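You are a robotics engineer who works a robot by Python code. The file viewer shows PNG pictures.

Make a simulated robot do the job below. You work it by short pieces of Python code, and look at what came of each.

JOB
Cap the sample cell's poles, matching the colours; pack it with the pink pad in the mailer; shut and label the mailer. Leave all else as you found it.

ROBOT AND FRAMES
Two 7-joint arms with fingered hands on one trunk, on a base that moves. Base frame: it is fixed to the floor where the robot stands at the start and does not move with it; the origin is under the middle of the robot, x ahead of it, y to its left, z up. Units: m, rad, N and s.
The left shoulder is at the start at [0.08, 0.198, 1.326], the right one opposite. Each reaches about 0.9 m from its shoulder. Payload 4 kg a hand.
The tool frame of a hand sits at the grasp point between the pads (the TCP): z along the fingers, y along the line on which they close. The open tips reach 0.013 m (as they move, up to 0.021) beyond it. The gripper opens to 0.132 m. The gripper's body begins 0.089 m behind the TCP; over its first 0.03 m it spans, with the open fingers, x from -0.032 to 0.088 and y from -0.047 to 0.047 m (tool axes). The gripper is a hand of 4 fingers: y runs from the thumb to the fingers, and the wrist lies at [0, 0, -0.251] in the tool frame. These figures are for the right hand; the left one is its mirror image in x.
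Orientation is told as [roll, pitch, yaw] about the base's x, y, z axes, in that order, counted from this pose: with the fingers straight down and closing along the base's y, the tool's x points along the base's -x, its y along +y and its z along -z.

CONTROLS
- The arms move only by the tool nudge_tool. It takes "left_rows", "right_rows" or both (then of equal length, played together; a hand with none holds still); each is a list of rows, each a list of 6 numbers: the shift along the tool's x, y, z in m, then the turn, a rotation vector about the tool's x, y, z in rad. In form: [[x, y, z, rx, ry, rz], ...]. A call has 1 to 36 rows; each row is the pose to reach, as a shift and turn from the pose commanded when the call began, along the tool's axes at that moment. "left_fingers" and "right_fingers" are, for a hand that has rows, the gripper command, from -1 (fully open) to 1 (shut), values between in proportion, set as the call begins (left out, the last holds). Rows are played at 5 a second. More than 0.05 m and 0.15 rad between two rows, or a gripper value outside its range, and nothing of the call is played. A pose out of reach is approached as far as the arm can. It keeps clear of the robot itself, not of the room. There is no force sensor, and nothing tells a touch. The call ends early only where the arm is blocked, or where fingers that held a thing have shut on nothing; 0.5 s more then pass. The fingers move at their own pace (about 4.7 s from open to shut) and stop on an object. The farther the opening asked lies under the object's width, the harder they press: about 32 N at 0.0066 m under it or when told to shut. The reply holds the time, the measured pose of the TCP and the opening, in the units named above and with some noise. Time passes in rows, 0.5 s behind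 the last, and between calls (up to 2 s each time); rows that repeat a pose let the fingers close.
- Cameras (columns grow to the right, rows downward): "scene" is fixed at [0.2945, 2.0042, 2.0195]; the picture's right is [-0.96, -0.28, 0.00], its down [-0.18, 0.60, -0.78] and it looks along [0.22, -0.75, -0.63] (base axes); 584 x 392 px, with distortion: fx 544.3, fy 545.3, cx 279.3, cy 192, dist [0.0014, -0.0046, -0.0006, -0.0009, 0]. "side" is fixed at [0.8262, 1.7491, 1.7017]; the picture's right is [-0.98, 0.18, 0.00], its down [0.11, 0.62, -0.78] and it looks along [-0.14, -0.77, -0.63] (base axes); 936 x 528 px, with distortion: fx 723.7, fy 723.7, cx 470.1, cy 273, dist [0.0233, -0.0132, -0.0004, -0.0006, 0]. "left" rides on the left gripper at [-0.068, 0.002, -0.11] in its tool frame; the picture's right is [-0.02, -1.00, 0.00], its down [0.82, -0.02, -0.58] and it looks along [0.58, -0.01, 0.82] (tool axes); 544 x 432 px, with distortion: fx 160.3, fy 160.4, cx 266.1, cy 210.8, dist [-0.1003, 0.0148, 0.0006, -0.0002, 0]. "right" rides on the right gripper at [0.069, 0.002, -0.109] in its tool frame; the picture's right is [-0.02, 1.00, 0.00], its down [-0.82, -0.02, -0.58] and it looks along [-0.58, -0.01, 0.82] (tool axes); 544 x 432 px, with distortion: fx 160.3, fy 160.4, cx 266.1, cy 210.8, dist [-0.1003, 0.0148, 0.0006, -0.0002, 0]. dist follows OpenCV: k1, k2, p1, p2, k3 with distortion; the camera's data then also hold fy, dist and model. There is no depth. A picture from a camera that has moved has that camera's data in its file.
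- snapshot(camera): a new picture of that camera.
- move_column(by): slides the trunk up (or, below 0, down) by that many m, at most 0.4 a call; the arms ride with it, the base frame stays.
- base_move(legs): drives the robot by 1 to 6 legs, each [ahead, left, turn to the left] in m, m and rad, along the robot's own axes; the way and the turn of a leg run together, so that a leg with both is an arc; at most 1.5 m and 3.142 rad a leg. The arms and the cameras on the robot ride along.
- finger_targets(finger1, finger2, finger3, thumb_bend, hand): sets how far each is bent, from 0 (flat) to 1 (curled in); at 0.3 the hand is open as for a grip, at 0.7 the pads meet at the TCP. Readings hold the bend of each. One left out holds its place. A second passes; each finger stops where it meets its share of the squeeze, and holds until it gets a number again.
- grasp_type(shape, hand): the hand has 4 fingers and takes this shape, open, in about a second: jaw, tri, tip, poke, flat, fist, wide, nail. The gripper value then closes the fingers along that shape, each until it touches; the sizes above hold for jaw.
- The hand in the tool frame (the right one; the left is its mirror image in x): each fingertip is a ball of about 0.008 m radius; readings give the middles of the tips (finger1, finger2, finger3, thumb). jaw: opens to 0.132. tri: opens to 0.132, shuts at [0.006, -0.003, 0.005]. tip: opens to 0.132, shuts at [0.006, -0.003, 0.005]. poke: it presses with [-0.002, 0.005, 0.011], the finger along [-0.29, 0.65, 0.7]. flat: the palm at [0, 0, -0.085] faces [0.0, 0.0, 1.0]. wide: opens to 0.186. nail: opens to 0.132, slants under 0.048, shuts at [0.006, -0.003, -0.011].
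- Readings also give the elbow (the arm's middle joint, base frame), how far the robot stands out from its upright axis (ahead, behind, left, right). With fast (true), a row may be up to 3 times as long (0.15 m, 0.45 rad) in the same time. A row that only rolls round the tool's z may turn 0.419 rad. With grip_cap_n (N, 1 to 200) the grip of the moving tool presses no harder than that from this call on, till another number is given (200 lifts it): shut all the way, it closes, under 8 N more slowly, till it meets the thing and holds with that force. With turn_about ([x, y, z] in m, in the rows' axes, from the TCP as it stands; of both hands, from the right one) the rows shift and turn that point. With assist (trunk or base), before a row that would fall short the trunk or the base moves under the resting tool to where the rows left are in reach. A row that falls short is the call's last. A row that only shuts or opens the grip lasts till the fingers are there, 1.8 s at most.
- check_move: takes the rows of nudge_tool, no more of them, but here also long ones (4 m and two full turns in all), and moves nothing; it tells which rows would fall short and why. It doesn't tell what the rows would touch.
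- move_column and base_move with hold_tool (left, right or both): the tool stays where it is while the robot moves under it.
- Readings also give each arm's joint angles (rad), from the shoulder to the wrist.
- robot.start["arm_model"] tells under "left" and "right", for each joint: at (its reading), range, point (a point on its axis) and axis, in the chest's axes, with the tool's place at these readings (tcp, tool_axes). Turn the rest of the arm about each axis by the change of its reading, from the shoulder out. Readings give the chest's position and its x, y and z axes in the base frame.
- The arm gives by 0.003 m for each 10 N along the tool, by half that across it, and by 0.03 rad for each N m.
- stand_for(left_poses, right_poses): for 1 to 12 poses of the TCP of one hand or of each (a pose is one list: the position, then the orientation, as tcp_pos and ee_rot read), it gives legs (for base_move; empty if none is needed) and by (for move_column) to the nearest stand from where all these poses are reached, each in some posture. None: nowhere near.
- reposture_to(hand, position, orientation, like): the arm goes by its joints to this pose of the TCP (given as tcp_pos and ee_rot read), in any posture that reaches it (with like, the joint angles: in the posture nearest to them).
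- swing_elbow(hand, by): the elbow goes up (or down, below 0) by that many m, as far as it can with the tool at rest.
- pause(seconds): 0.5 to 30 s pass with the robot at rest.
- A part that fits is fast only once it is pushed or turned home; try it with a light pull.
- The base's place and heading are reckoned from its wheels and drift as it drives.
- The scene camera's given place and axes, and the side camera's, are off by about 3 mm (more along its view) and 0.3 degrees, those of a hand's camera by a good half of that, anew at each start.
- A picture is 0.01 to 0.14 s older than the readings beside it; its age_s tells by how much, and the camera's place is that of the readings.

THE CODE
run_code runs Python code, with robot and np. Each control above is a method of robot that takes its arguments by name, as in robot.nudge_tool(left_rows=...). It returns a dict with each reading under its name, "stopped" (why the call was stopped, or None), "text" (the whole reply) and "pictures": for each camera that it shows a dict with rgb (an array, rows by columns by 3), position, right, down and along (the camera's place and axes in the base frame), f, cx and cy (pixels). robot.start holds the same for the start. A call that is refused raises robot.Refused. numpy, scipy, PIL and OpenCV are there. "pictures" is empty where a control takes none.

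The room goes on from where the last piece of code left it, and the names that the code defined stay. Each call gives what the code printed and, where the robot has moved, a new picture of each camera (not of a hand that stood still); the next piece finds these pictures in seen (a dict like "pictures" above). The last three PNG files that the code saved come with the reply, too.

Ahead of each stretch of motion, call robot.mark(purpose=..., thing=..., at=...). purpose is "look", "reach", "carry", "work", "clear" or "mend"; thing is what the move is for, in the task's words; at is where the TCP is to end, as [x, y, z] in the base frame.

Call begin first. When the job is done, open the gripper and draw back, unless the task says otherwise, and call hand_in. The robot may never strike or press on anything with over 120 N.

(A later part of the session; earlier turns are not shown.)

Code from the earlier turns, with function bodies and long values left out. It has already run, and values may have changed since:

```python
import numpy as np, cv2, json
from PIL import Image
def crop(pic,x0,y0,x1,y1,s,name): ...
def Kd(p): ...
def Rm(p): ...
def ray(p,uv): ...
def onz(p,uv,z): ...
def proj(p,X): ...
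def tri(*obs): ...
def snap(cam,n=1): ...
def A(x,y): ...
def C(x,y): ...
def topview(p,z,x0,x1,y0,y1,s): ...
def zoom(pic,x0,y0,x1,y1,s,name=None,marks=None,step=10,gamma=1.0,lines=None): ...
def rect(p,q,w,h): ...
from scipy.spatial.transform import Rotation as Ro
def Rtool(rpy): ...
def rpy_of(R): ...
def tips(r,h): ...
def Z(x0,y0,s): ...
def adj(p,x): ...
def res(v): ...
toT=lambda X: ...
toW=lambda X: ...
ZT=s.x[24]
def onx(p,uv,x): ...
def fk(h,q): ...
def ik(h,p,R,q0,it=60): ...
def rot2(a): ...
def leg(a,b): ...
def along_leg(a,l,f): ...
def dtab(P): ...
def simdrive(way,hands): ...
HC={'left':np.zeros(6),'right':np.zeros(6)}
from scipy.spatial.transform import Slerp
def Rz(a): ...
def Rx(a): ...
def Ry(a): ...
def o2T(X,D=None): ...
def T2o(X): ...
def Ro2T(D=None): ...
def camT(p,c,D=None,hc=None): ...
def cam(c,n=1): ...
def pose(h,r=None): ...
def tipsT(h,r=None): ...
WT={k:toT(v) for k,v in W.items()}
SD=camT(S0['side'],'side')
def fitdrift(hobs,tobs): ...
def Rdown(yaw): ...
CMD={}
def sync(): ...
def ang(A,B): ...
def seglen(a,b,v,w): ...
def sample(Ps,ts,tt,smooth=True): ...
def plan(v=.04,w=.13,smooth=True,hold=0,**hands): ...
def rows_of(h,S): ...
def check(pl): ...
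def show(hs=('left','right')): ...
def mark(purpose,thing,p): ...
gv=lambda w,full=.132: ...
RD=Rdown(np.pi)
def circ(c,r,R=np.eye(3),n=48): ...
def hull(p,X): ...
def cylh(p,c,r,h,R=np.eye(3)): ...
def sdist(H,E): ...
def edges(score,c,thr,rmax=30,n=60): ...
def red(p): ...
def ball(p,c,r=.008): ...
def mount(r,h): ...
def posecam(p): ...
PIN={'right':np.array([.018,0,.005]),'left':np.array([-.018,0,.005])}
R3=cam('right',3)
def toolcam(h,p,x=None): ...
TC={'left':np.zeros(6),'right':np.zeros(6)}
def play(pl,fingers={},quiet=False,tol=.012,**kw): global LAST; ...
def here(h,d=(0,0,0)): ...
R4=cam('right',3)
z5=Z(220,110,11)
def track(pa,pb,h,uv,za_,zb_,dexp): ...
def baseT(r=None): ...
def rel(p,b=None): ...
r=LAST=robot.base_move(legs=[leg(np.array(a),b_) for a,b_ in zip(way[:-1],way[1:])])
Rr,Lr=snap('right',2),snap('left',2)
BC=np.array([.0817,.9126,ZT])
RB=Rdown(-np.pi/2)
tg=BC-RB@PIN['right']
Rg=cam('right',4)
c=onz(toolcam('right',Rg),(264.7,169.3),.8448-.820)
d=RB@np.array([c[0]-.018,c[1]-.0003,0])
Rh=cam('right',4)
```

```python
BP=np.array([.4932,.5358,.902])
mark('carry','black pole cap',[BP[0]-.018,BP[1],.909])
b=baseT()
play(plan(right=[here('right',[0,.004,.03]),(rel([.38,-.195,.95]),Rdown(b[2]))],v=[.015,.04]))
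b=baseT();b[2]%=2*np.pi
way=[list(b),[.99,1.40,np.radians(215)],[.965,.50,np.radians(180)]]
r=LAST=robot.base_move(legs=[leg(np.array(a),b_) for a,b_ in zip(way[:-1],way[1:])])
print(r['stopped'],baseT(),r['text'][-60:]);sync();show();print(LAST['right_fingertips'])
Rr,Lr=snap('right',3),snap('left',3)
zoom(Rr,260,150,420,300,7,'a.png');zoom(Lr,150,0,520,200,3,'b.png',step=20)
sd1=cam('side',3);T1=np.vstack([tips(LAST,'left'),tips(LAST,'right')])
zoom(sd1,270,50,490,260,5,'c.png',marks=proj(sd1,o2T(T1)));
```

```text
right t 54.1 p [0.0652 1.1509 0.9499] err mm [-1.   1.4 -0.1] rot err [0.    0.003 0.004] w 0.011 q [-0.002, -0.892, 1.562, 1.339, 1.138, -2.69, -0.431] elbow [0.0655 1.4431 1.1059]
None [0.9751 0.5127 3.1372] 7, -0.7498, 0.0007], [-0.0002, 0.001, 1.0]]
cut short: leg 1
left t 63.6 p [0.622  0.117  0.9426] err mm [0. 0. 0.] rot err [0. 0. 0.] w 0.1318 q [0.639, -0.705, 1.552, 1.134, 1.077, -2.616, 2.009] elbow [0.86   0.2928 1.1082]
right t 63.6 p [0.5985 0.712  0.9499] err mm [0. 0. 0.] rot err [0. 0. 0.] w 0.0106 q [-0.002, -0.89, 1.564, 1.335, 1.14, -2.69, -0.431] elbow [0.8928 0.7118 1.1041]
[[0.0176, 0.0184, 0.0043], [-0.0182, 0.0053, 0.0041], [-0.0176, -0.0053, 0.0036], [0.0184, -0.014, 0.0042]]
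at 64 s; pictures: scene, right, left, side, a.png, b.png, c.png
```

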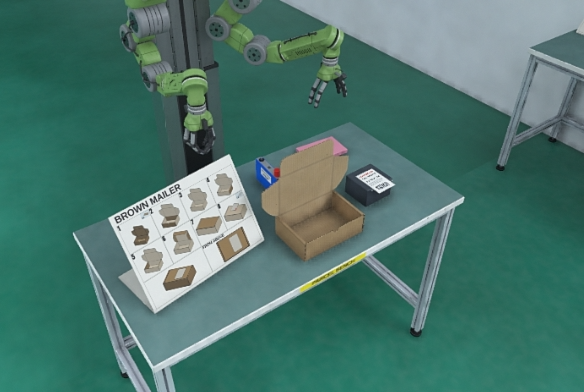

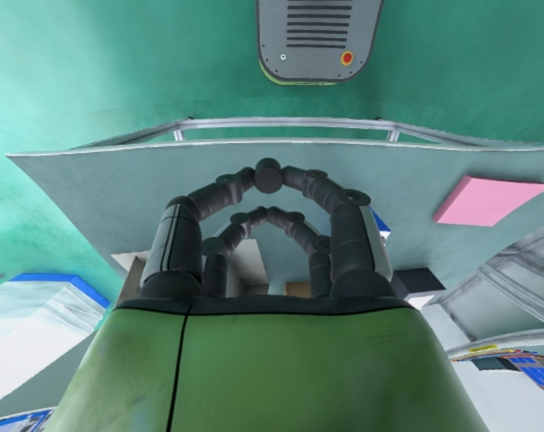

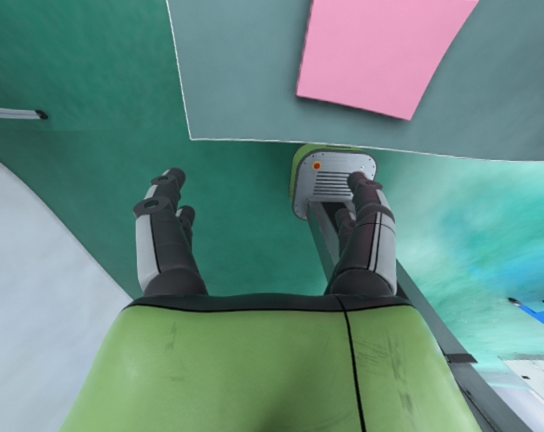

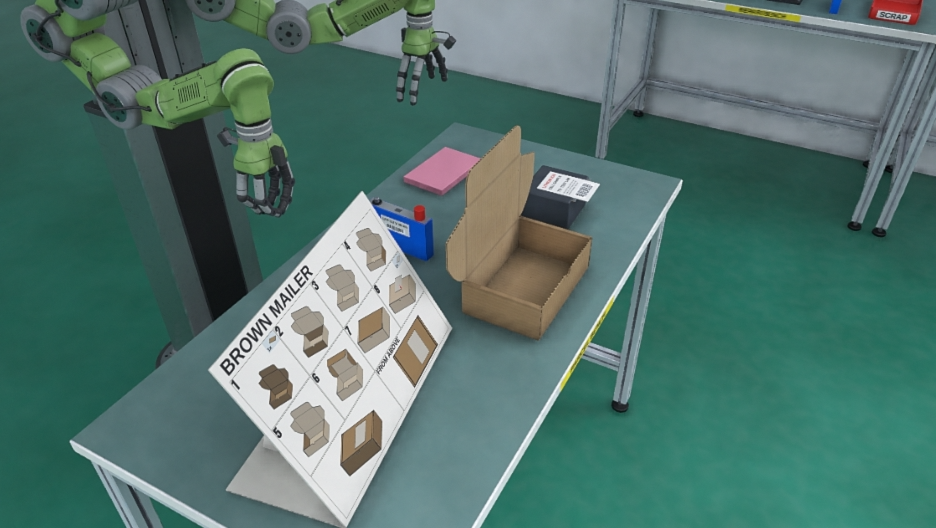

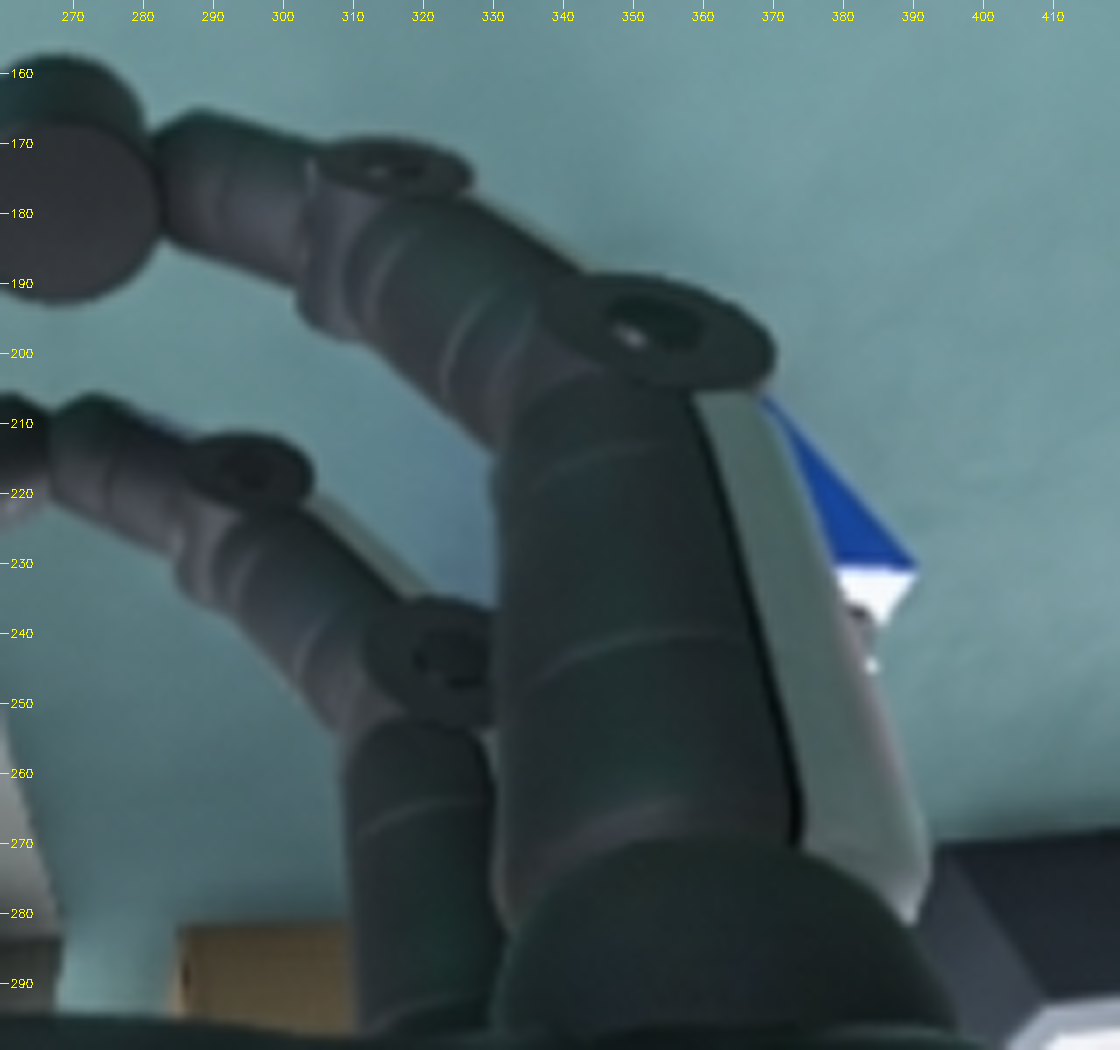

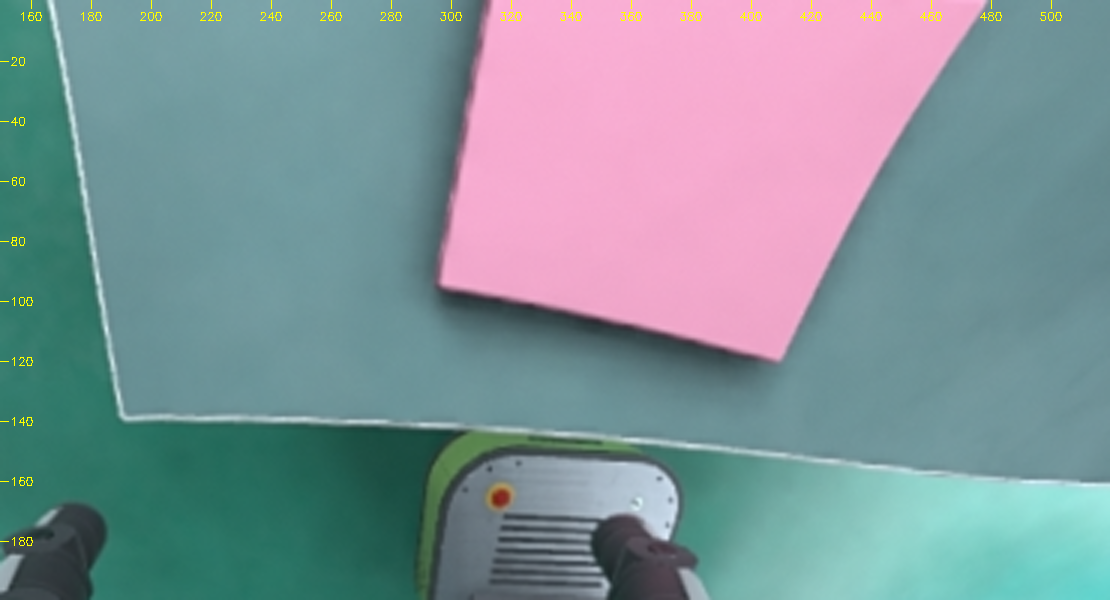

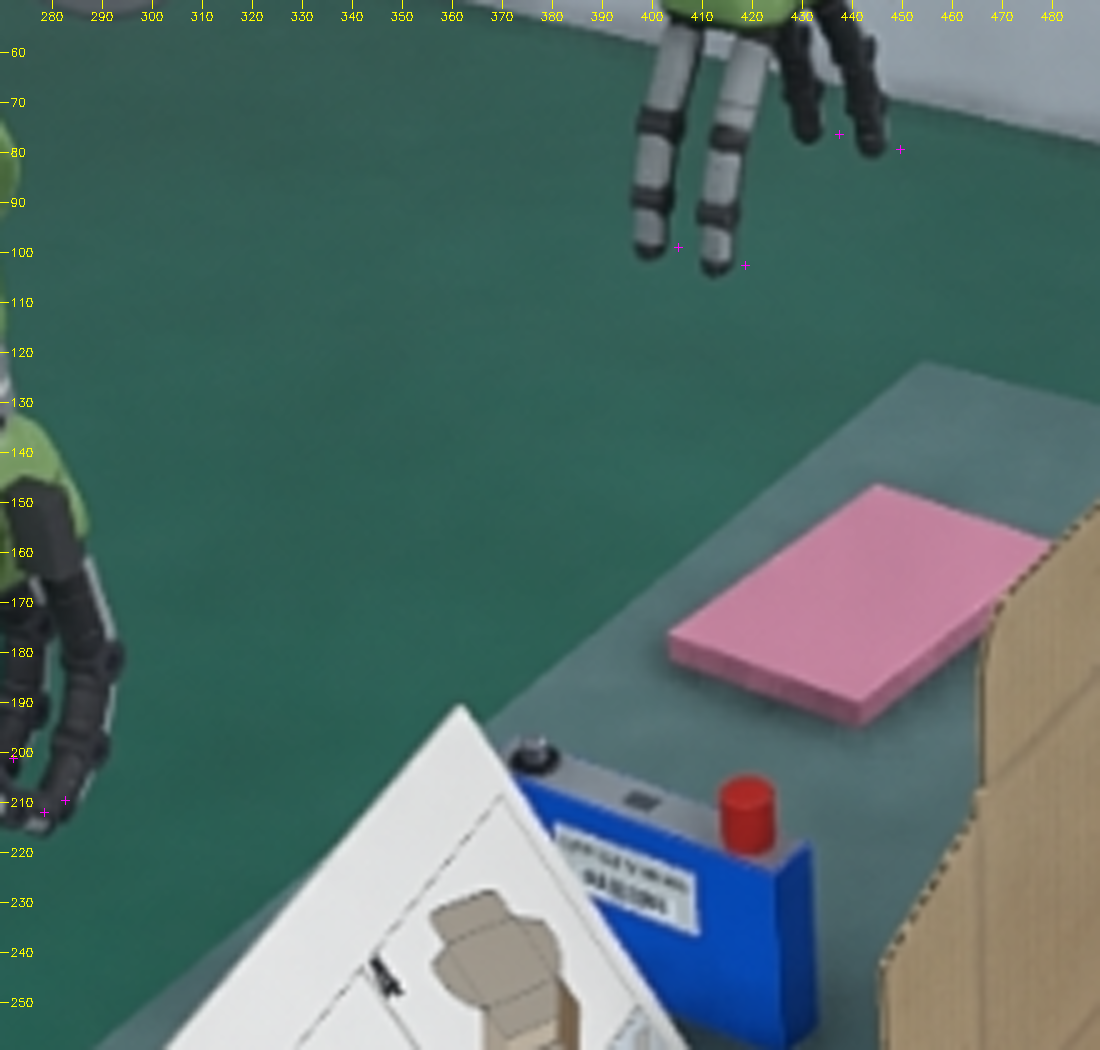

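```python
za,zb,zc_=Z(260,150,7),Z(150,0,3),Z(270,50,5)
PADC=[np.array([.5580,.1535,.8148]),np.array([.5715,.3215,.8148]),np.array([.4655,.3295,.8148])]
DR=fitdrift([(Rr,'right',[.5125,.5205,.891],za(921,567)),(Rr,'right',PADC[1],(472,178)),(Rr,'right',PADC[2],(437,222)),(Rr,'right',WT['tab_BL'],(6,155)),(Lr,'left',WT['tab_BR'],zb(121,420)),(Lr,'left',PADC[0],zb(441,287)),(Lr,'left',PADC[1],zb(782,362))],
 [(SD,T1[2],zc_(650,244)),(SD,T1[3],zc_(716,261)),(SD,T1[1],zc_(807,129)),(SD,T1[0],zc_(871,143))])
sync();print(baseT());show()
play(plan(right=[([.51,.58,.958],RD),([BP[0]-.018-.009,BP[1]+.001,BP[2]+.017+.028],RD)],v=[.035,.02]),fingers={'right':1},grip_cap_n=30)
print(LAST['right_fingertips'])
```

```text
drift [ 0.0162 -0.0277  0.0627] [ 0.9  0.3  1.  -0.3  0.8 -0.4 -0.7  1.1 -1.5 -2.2 -0.4 -0.8  0.3 -0.9  0.5 -0.7  0.9 -0.6  0.7 -0.1 -0.1 -0.1]
[0.9836 0.5194 3.1537]
left t 63.6 p [0.6372 0.1179 0.9426] err mm [0. 0. 0.] rot err [0. 0. 0.] w 0.1318 q [0.639, -0.705, 1.552, 1.134, 1.077, -2.616, 2.009] elbow [0.8722 0.2976 1.1082]
right t 63.6 p [0.6038 0.7125 0.9499] err mm [0. 0. 0.] rot err [0. 0. 0.] w 0.0106 q [-0.002, -0.89, 1.564, 1.335, 1.14, -2.69, -0.431] elbow [0.8981 0.7171 1.1041]
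right t 65.7 p [0.465  0.5351 0.9466] err mm [-1.2 -1.7 -0.4] rot err [ 0.002 -0.007 -0.001] w 0.0113 q [-0.382, -0.005, 1.23, 0.698, 0.986, -2.499, -0.19] elbow [0.7418 0.6508 1.1267]
[[0.0176, 0.0184, 0.0043], [-0.0182, 0.0053, 0.0041], [-0.0182, -0.0035, 0.0036], [0.0181, -0.0127, 0.0034]]
at 66 s; pictures: scene, right, side
```

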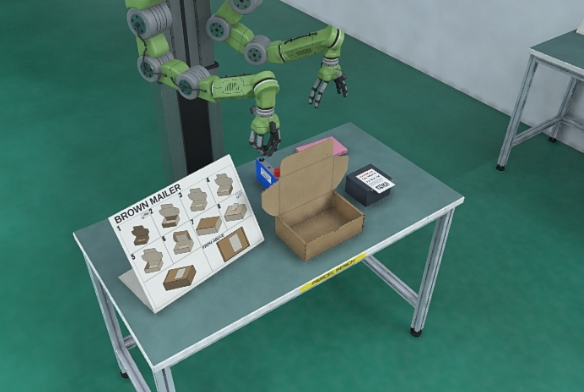

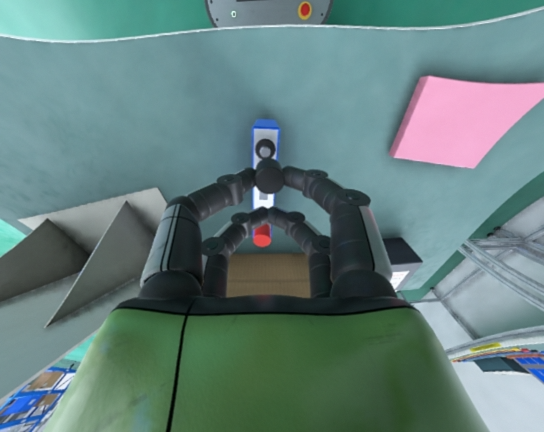

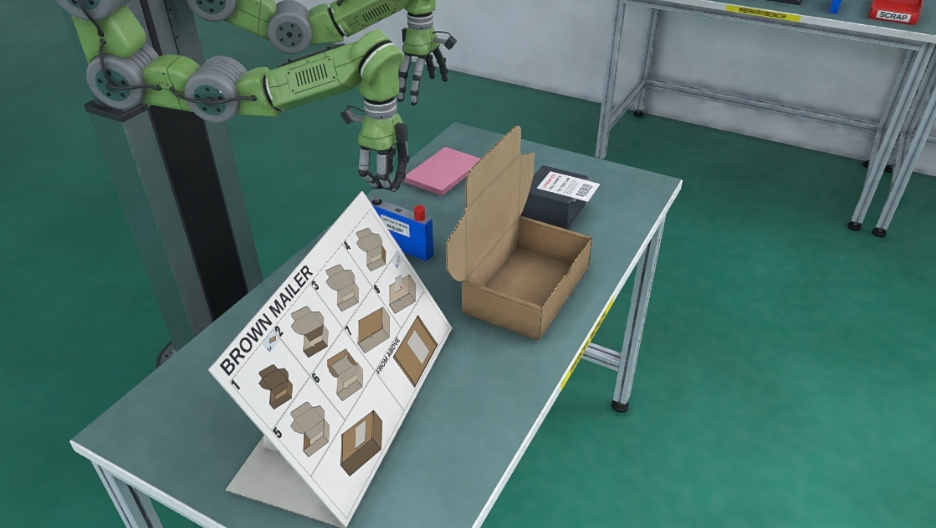

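```python
R5=cam('right',4);sd5=cam('side',4)
print(posecam(R5)[0],CMD['right'][0],Ro.from_matrix(posecam(R5)[1]@RD.T).as_rotvec())
zoom(R5,220,110,320,205,11,'a.png',marks=proj(R5,[BP]),gamma=.7)
zoom(sd5,345,160,420,230,12,'b.png');
```

```text
[0.4641 0.5346 0.9468] [0.4662 0.5368 0.947 ] [ 0.0004 -0.007  -0.0031]
at 66 s; pictures: a.png, b.png
```

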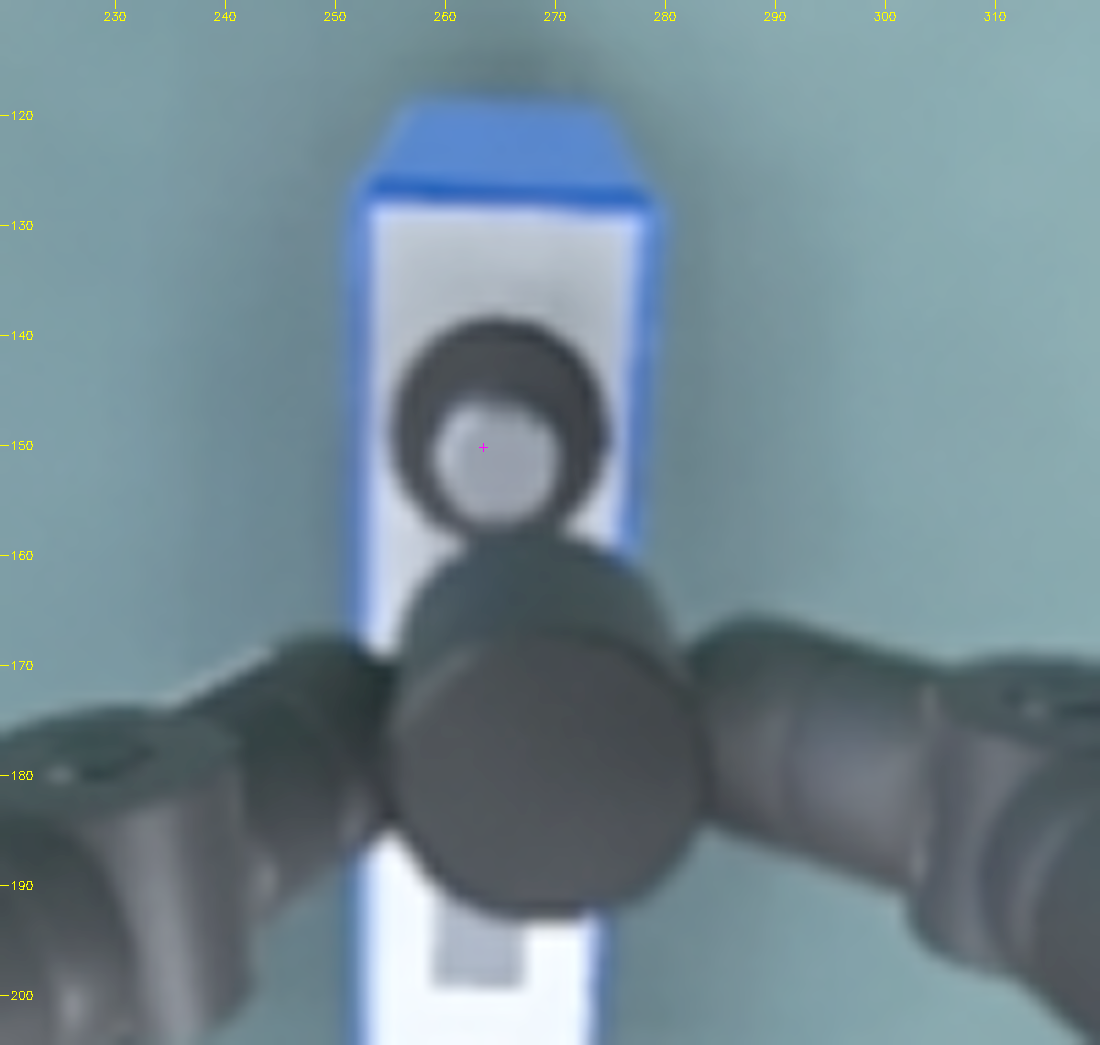

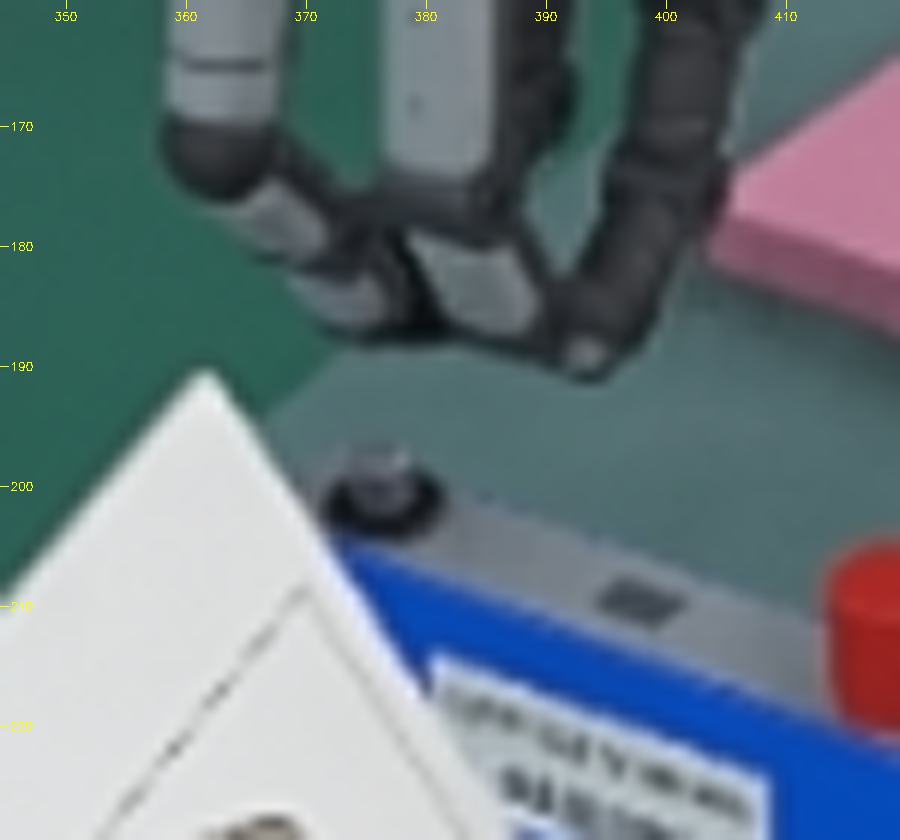

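```python
Rt=toolcam('right',R5)
stud=onz(Rt,z5(498,463),.9467-.902);ring=onz(Rt,z5(500,436),.9467-.893);capT=onz(Rt,z5(550,772),-.0035);capB=onz(Rt,z5(536,664),.0165)
print(stud,ring,capT,capB)
capB[:2]=.7*capB[:2]+.3*capT[:2]
d=RD@(stud-capB);print(d)
RD2=Ry(.005)@RD
play(plan(right=[(CMD['right'][0]+d+[0,0,.012],RD2),(CMD['right'][0]+d+[0,0,.003],RD2)],v=[.008,.005]))
R6=cam('right',4);print(LAST['right_fingertips'])
dt=RD.T@(d+[0,0,.003])
Image.fromarray(np.hstack([zoom(R6,235,125,300,205,9,gamma=.7),zoom(R6,235,125,300,205,9,gamma=.7,lines=[proj(Rt,circ(ring-dt,.0103)),proj(Rt,circ(capB,.0105))])])).save('a.png')
```

```text
[ 0.0263 -0.0006  0.0447] [ 0.0264 -0.0005  0.0537] [ 0.019   0.003  -0.0035] [0.0188 0.0023 0.0165]
[ 0.0075  0.0031 -0.0282]
right t 67.7 p [0.4728 0.5394 0.9222] err mm [-0.8 -0.5  0.4] rot err [ 0.006 -0.001  0.   ] w 0.0113 q [-0.382, -0.051, 1.182, 0.766, 0.925, -2.429, -0.244] elbow [0.7542 0.6551 1.1099]
[[0.0176, 0.0184, 0.0043], [-0.0182, 0.0053, 0.0041], [-0.0182, -0.0035, 0.0036], [0.0181, -0.0127, 0.0034]]
at 68 s; pictures: scene, right, side, a.png
```

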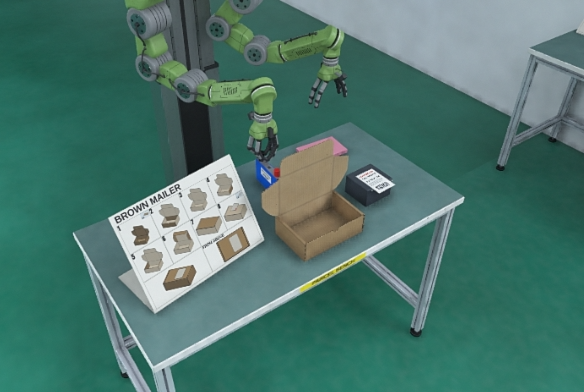

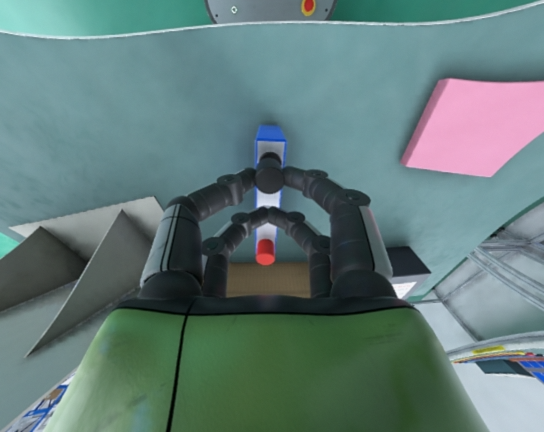

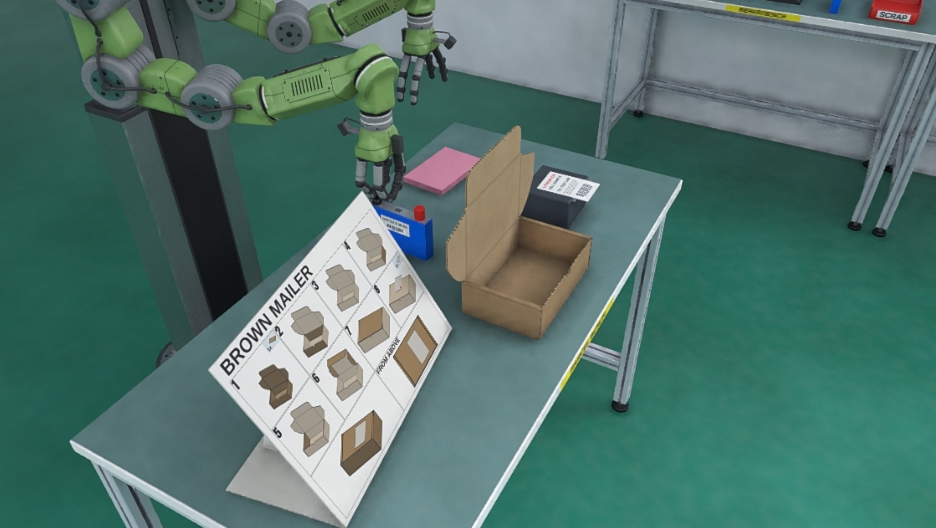

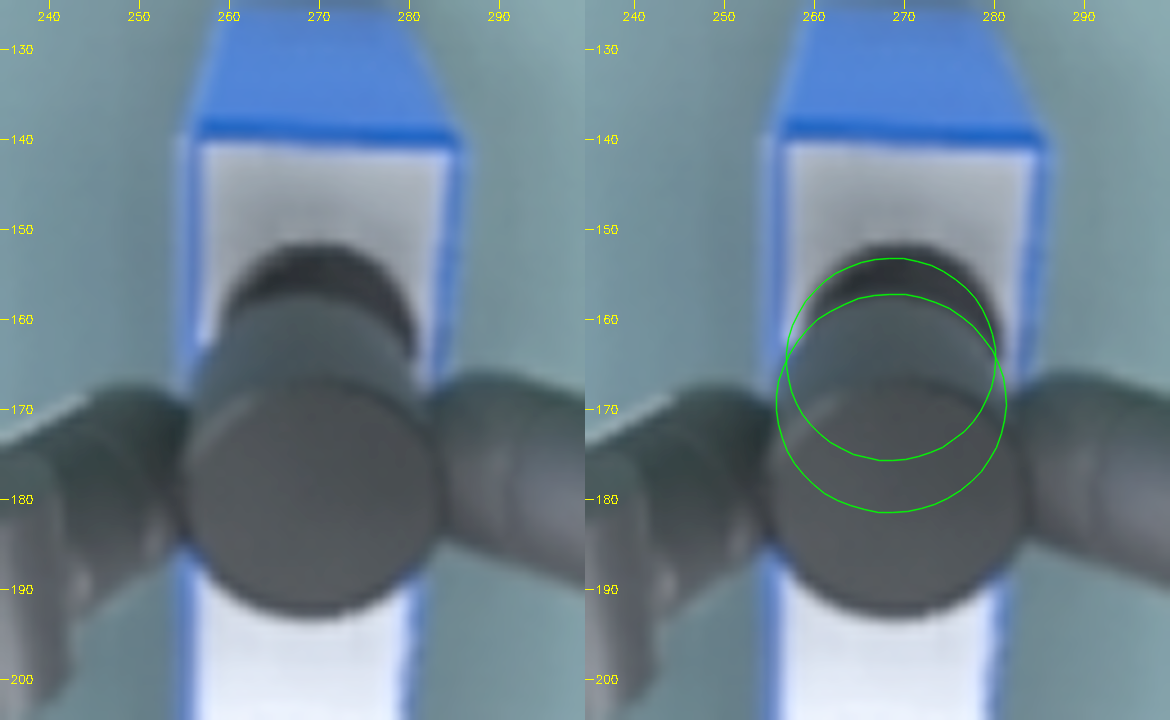

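```python
mark('work','black pole cap',[BP[0]-.018,BP[1],.908])
p0=CMD['right'][0]+[.0012,-.0011,0]
play(plan(right=[([p0[0],p0[1],.9205],RD2),([p0[0],p0[1],.912],RD2)],v=[.0015,.003]))
Rb=cam('right',3);print(posecam(Rb)[0],LAST['right_fingertips']);sdb=cam('side',4)
Rc=Rb;sdc=sdb
if (pose('right')[0][2]+posecam(Rb)[0][2])/2<.9142:
    play(plan(right=[([p0[0],p0[1],.8995],RD2)],v=.003,hold=1))
    Rc=cam('right',3);print(posecam(Rc)[0],LAST['right_fingertips']);sdc=cam('side',4)
Image.fromarray(np.hstack([zoom(p,240,125,300,205,7,gamma=.7) for p in(R6,Rb,Rc)])).save('a.png')
Image.fromarray(np.hstack([zoom(p,355,175,435,265,7) for p in(sdb,sdc)])).save('b.png')
```

```text
right t 69.0 p [0.4738 0.5381 0.9123] err mm [-1.1 -0.7  0.3] rot err [ 0.006 -0.002  0.   ] w 0.0113 q [-0.387, -0.054, 1.155, 0.778, 0.902, -2.398, -0.262] elbow [0.7542 0.6543 1.1053]
[0.4721 0.5368 0.9133] [[0.0176, 0.0184, 0.0043], [-0.0182, 0.0053, 0.0041], [-0.0182, -0.0035, 0.0036], [0.0191, -0.013, 0.0026]]
right t 70.3 p [0.4738 0.5381 0.908 ] err mm [-1.1 -0.7  8.5] rot err [-0.002 -0.002  0.   ] w 0.0119 q [-0.382, -0.045, 1.133, 0.78, 0.894, -2.375, -0.283] elbow [0.7532 0.6552 1.1027]
[0.4733 0.538  0.9074] [[0.0183, 0.0166, 0.0043], [-0.0182, 0.0053, 0.0041], [-0.0182, -0.0035, 0.0036], [0.0191, -0.013, 0.0026]]
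at 70 s; pictures: scene, right, side, a.png, b.png
```

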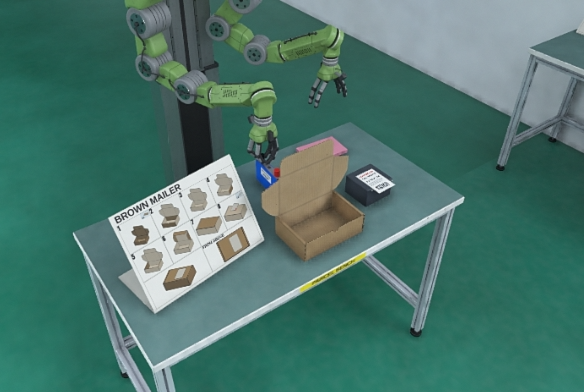

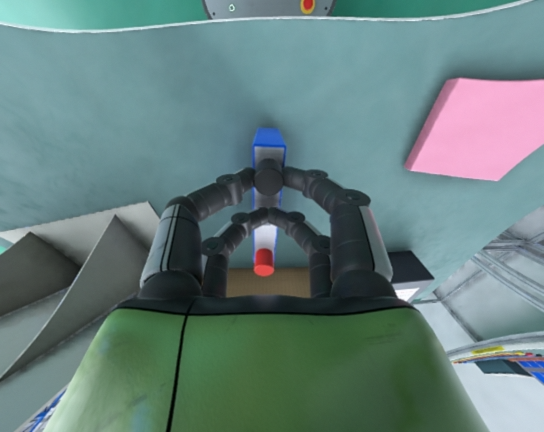

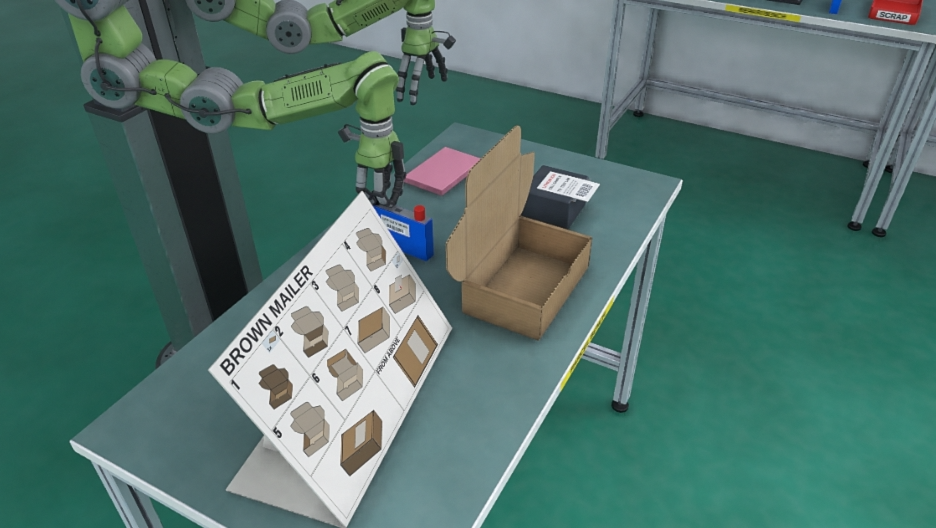

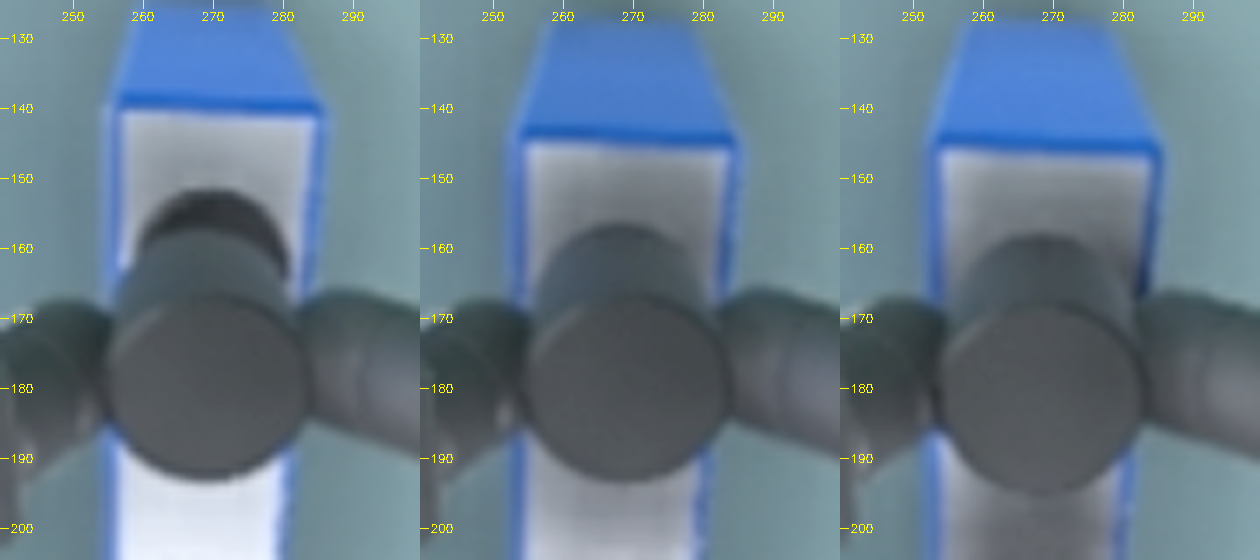

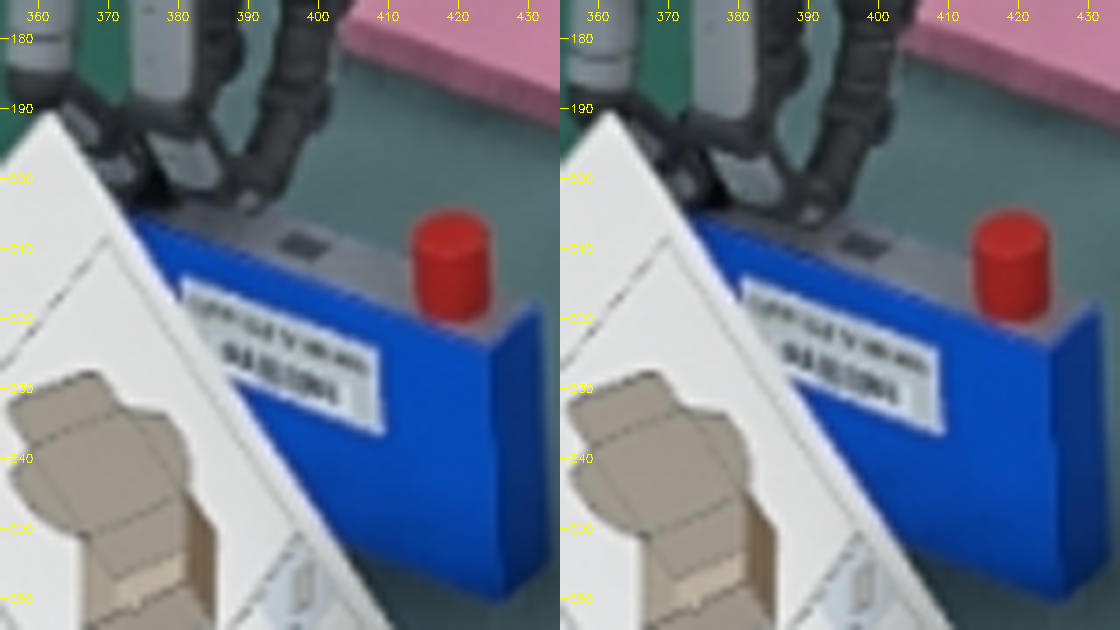

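```python
play(plan(right=[([p0[0],p0[1],.9072],RD2)],v=.0015),fingers={'right':1},grip_cap_n=1)
Rd=cam('right',3);print(posecam(Rd)[0],LAST['right_fingertips'])
play(plan(right=[([p0[0],p0[1],.9152],RD2)],v=.0025))
Re=cam('right',3);print(posecam(Re)[0],LAST['right_fingertips']);sde=cam('side',4)
Image.fromarray(np.hstack([zoom(p,240,125,300,205,7,gamma=.7) for p in(Rc,Rd,Re)])).save('a.png')
```

```text
right t 72.0 p [0.4738 0.5382 0.9076] err mm [-1.1 -0.6  0.4] rot err [ 0.002 -0.002 -0.001] w 0.0099 q [-0.384, -0.056, 1.143, 0.784, 0.892, -2.379, -0.276] elbow [0.7563 0.6557 1.1049]
[0.4736 0.5385 0.9082] [[0.018, 0.0198, 0.0065], [-0.0182, 0.0075, 0.005], [-0.0188, -0.0054, 0.0067], [0.0192, -0.016, 0.0052]]
right t 73.3 p [0.4721 0.5384 0.9148] err mm [-2.8 -0.4 -0.4] rot err [ 0.003 -0.002 -0.001] w 0.0096 q [-0.384, -0.061, 1.171, 0.775, 0.908, -2.403, -0.26] elbow [0.7552 0.6544 1.1068]
[0.4731 0.5392 0.9157] [[0.018, 0.0198, 0.0065], [-0.0182, 0.0075, 0.005], [-0.0188, -0.0054, 0.0067], [0.0178, -0.0156, 0.0062]]
at 73 s; pictures: scene, right, side, a.png
```

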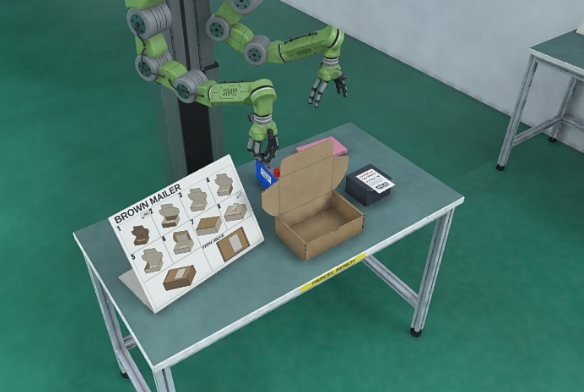

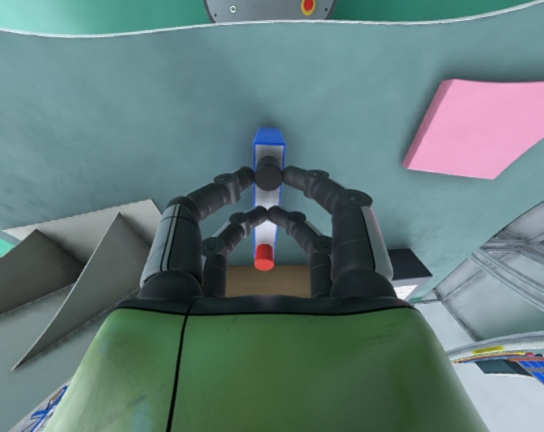

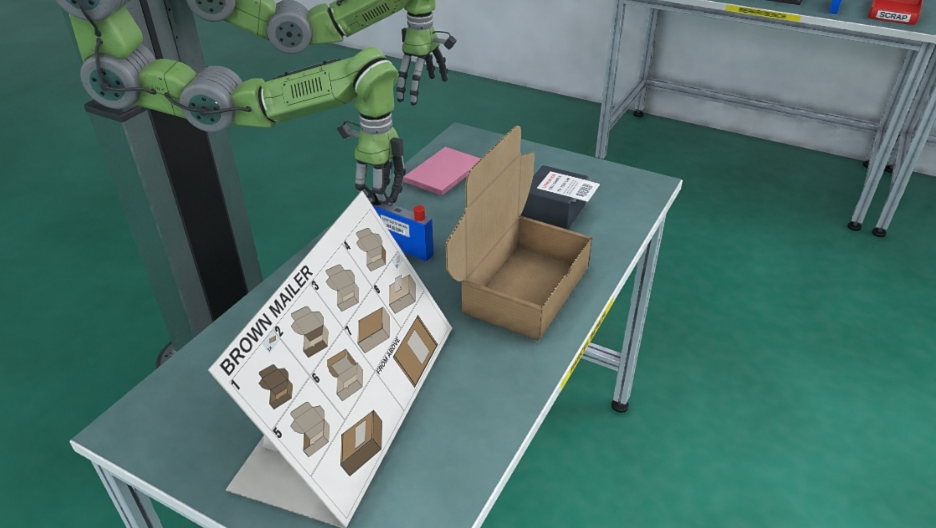

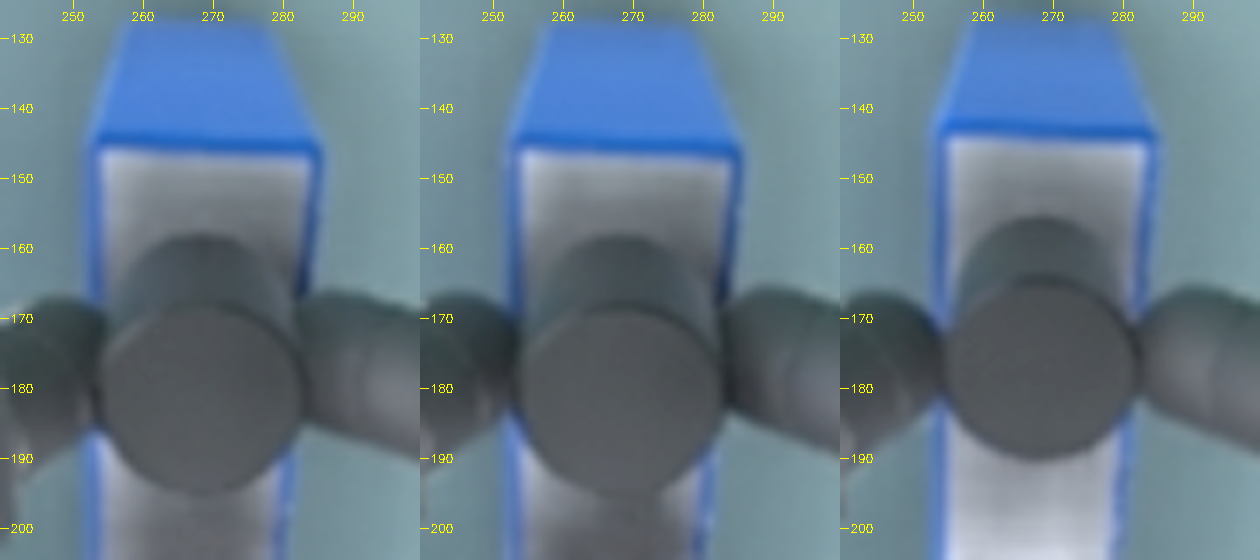

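```python
zoom(R5,380,65,544,180,7,'a.png',marks=proj(R5,PADC+[p-[0,0,.0156] for p in PADC]))
def frame(z,x):
    z=np.array(z,float);z/=np.linalg.norm(z);x=np.array(x,float);x=x-z*(x@z);x/=np.linalg.norm(x);return np.stack([x,np.cross(z,x),z],1)
phi=-.065;nn=np.array([-np.sin(phi),np.cos(phi),0]);al=np.radians(16)
CC=np.array([.440,.5393,.8455])
RG=frame(-nn*np.cos(al)+[0,0,-np.sin(al)],[0,0,1])
def sl(A,B,f): return Slerp([0,1],Ro.from_matrix([A,B]))([f]).as_matrix()[0]
pre=CC-RG[:,2]*.045
PC=(PADC[0]+PADC[2])/2;RPAD=Rdown(-.078);print(PC)
pl=plan(right=[([.475,.56,.95],sl(RD2,RG,.08)),([.47,.605,.925],sl(RD2,RG,.5)),(pre,RG),(CC,RG)],
        left=[([.63,.125,.94],Rdown(np.pi-.25)),([.56,.20,.91],Rdown(np.pi/2)),(PC+[0,0,.04],RPAD),(PC+[0,0,-.012],RPAD)])
check(pl)
def armsim(h,S,r=None,every=3):
    r=r or LAST;q=np.array(r[h+'_joint angles']);c=o2T(r['chest position']);Rc=Ro2T()@np.array(r['chest axes']).T
    for i,(p,R) in enumerate(S):
        q,e=ik(h,Rc.T@(p-c),Rc.T@R,q);P=fk(h,q)[2]@Rc.T+c
        if i%every==0 or i==len(S)-1: print(h,i,np.round(q,2),round(e,4),'elbow',np.round(P[3],2),'wrist',np.round(P[5],2))
armsim('right',pl['right'])
```

```text
[0.5118 0.2415 0.8148]
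check 27 left hand would fall short: row 25, 26, 27 (row 25: joint 3, 7 at its end (1 is at the shoulder); short by 0.002 m and 2.147 rad; another posture of the arm reaches the last pose; with assist the robot looks for a place from which the rows are in reach)
left fingertips at the last pose, as now bent (base frame): [[0.681, 0.329, 0.799], [0.656, 0.355, 0.799], [0.549, 0.254, 0.799], [0.574, 0.228, 0.799]]
right fingertips at the last pose, as now bent (base frame): [[0.739, 0.567, 0.861], [0.756, 0.566, 0.827], [0.764, 0.556, 0.827], [0.764, 0.542, 0.862]]
right 0 [-0.33 -0.07  1.26  0.71  1.02 -2.48 -0.18] 0.0 elbow [0.75 0.66 1.12] wrist [0.47 0.56 1.19]
right 3 [-0.2  -0.05  1.36  0.56  1.22 -2.53 -0.06] 0.0 elbow [0.74 0.68 1.14] wrist [0.44 0.62 1.19]
right 6 [-0.08 -0.01  1.36  0.43  1.36 -2.51  0.01] 0.0 elbow [0.73 0.7  1.15] wrist [0.42 0.67 1.18]
right 9 [ 0.02  0.04  1.32  0.33  1.48 -2.46  0.06] 0.0 elbow [0.72 0.72 1.15] wrist [0.41 0.72 1.15]
right 12 [ 0.1   0.08  1.25  0.25  1.58 -2.4   0.11] 0.0 elbow [0.71 0.73 1.15] wrist [0.41 0.76 1.11]
right 15 [ 0.16  0.11  1.17  0.2   1.65 -2.32  0.14] 0.0 elbow [0.71 0.74 1.14] wrist [0.41 0.79 1.07]
right 18 [ 0.21  0.15  1.07  0.15  1.72 -2.22  0.16] 0.0 elbow [0.71 0.75 1.13] wrist [0.42 0.81 1.03]
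right 21 [ 0.24  0.17  0.96  0.12  1.79 -2.11  0.16] 0.0 elbow [0.71 0.76 1.11] wrist [0.43 0.82 0.99]
right 24 [ 0.25  0.19  0.84  0.1   1.86 -1.98  0.15] 0.0 elbow [0.71 0.76 1.1 ] wrist [0.45 0.82 0.94]
right 26 [ 0.16  0.2   0.77  0.12  1.86 -1.83  0.09] 0.0 elbow [0.71 0.74 1.09] wrist [0.46 0.78 0.91]
at 73 s; pictures: scene, side, a.png
```

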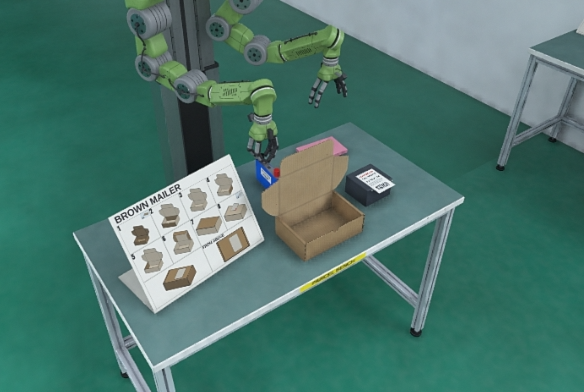

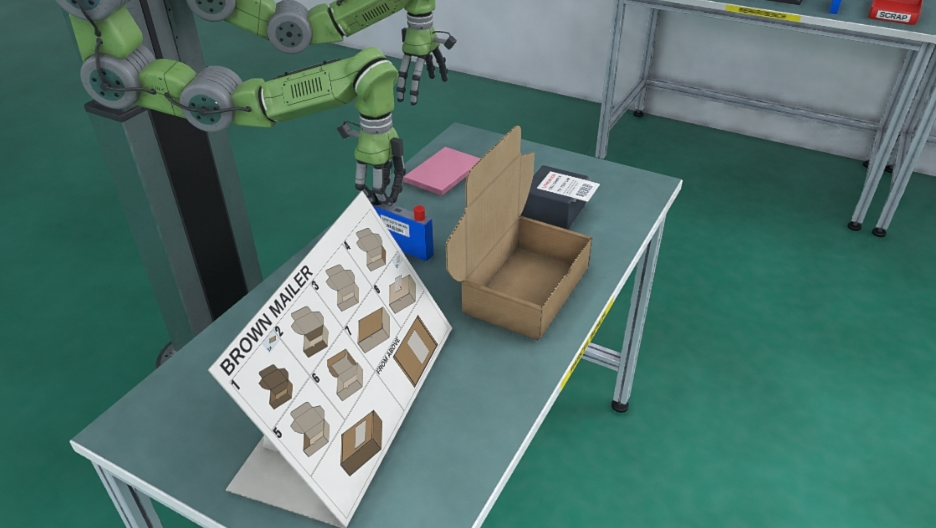

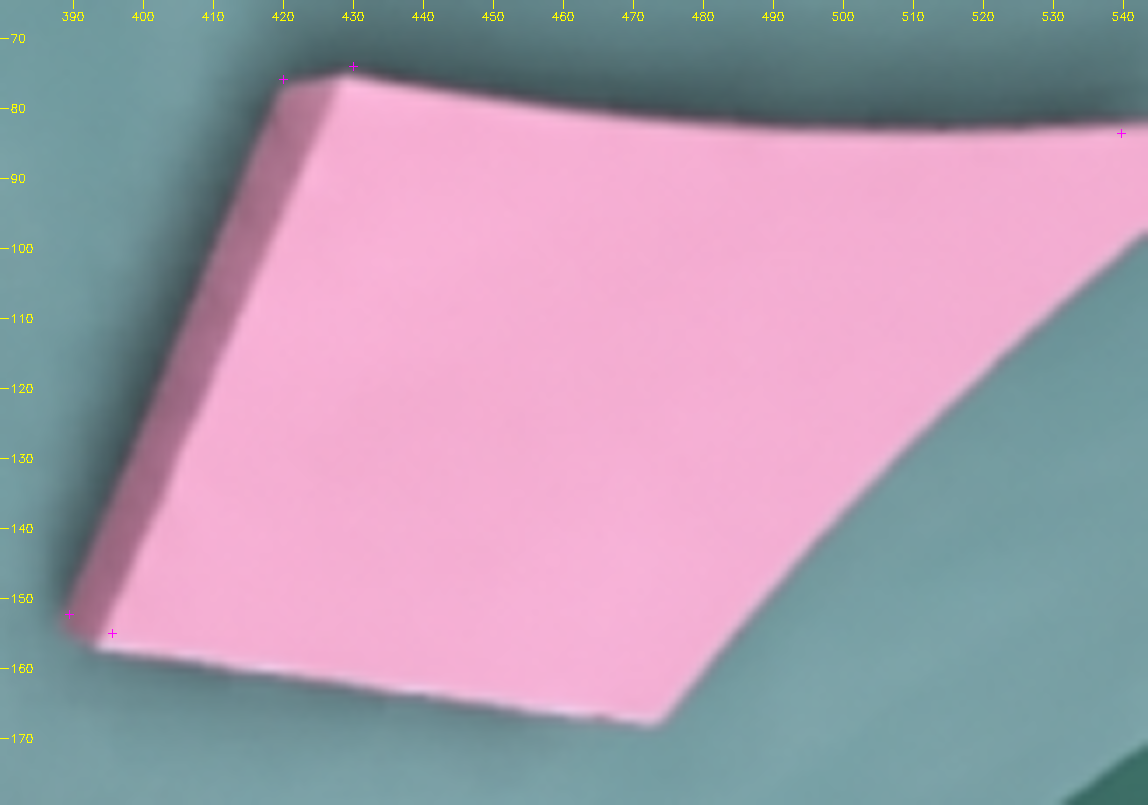

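```python
Image.fromarray(np.hstack([zoom(R5,0,170,180,340,4,step=20),zoom(camT(Rr,'right'),200,210,300,310,6,step=20)[:600].repeat(1,0) if False else cv2.copyMakeBorder(zoom(camT(Rr,'right'),200,210,300,310,6,step=20),0,80,0,0,0)])).save('a.png')
zoom(R3,60,230,360,320,4,'b.png',step=20)
zoom(sde,280,30,430,210,6,'c.png',marks=proj(sde,[pose('right')[0]+[0,0,.251]]));
```

```text
at 73 s; pictures: a.png, b.png, c.png
```

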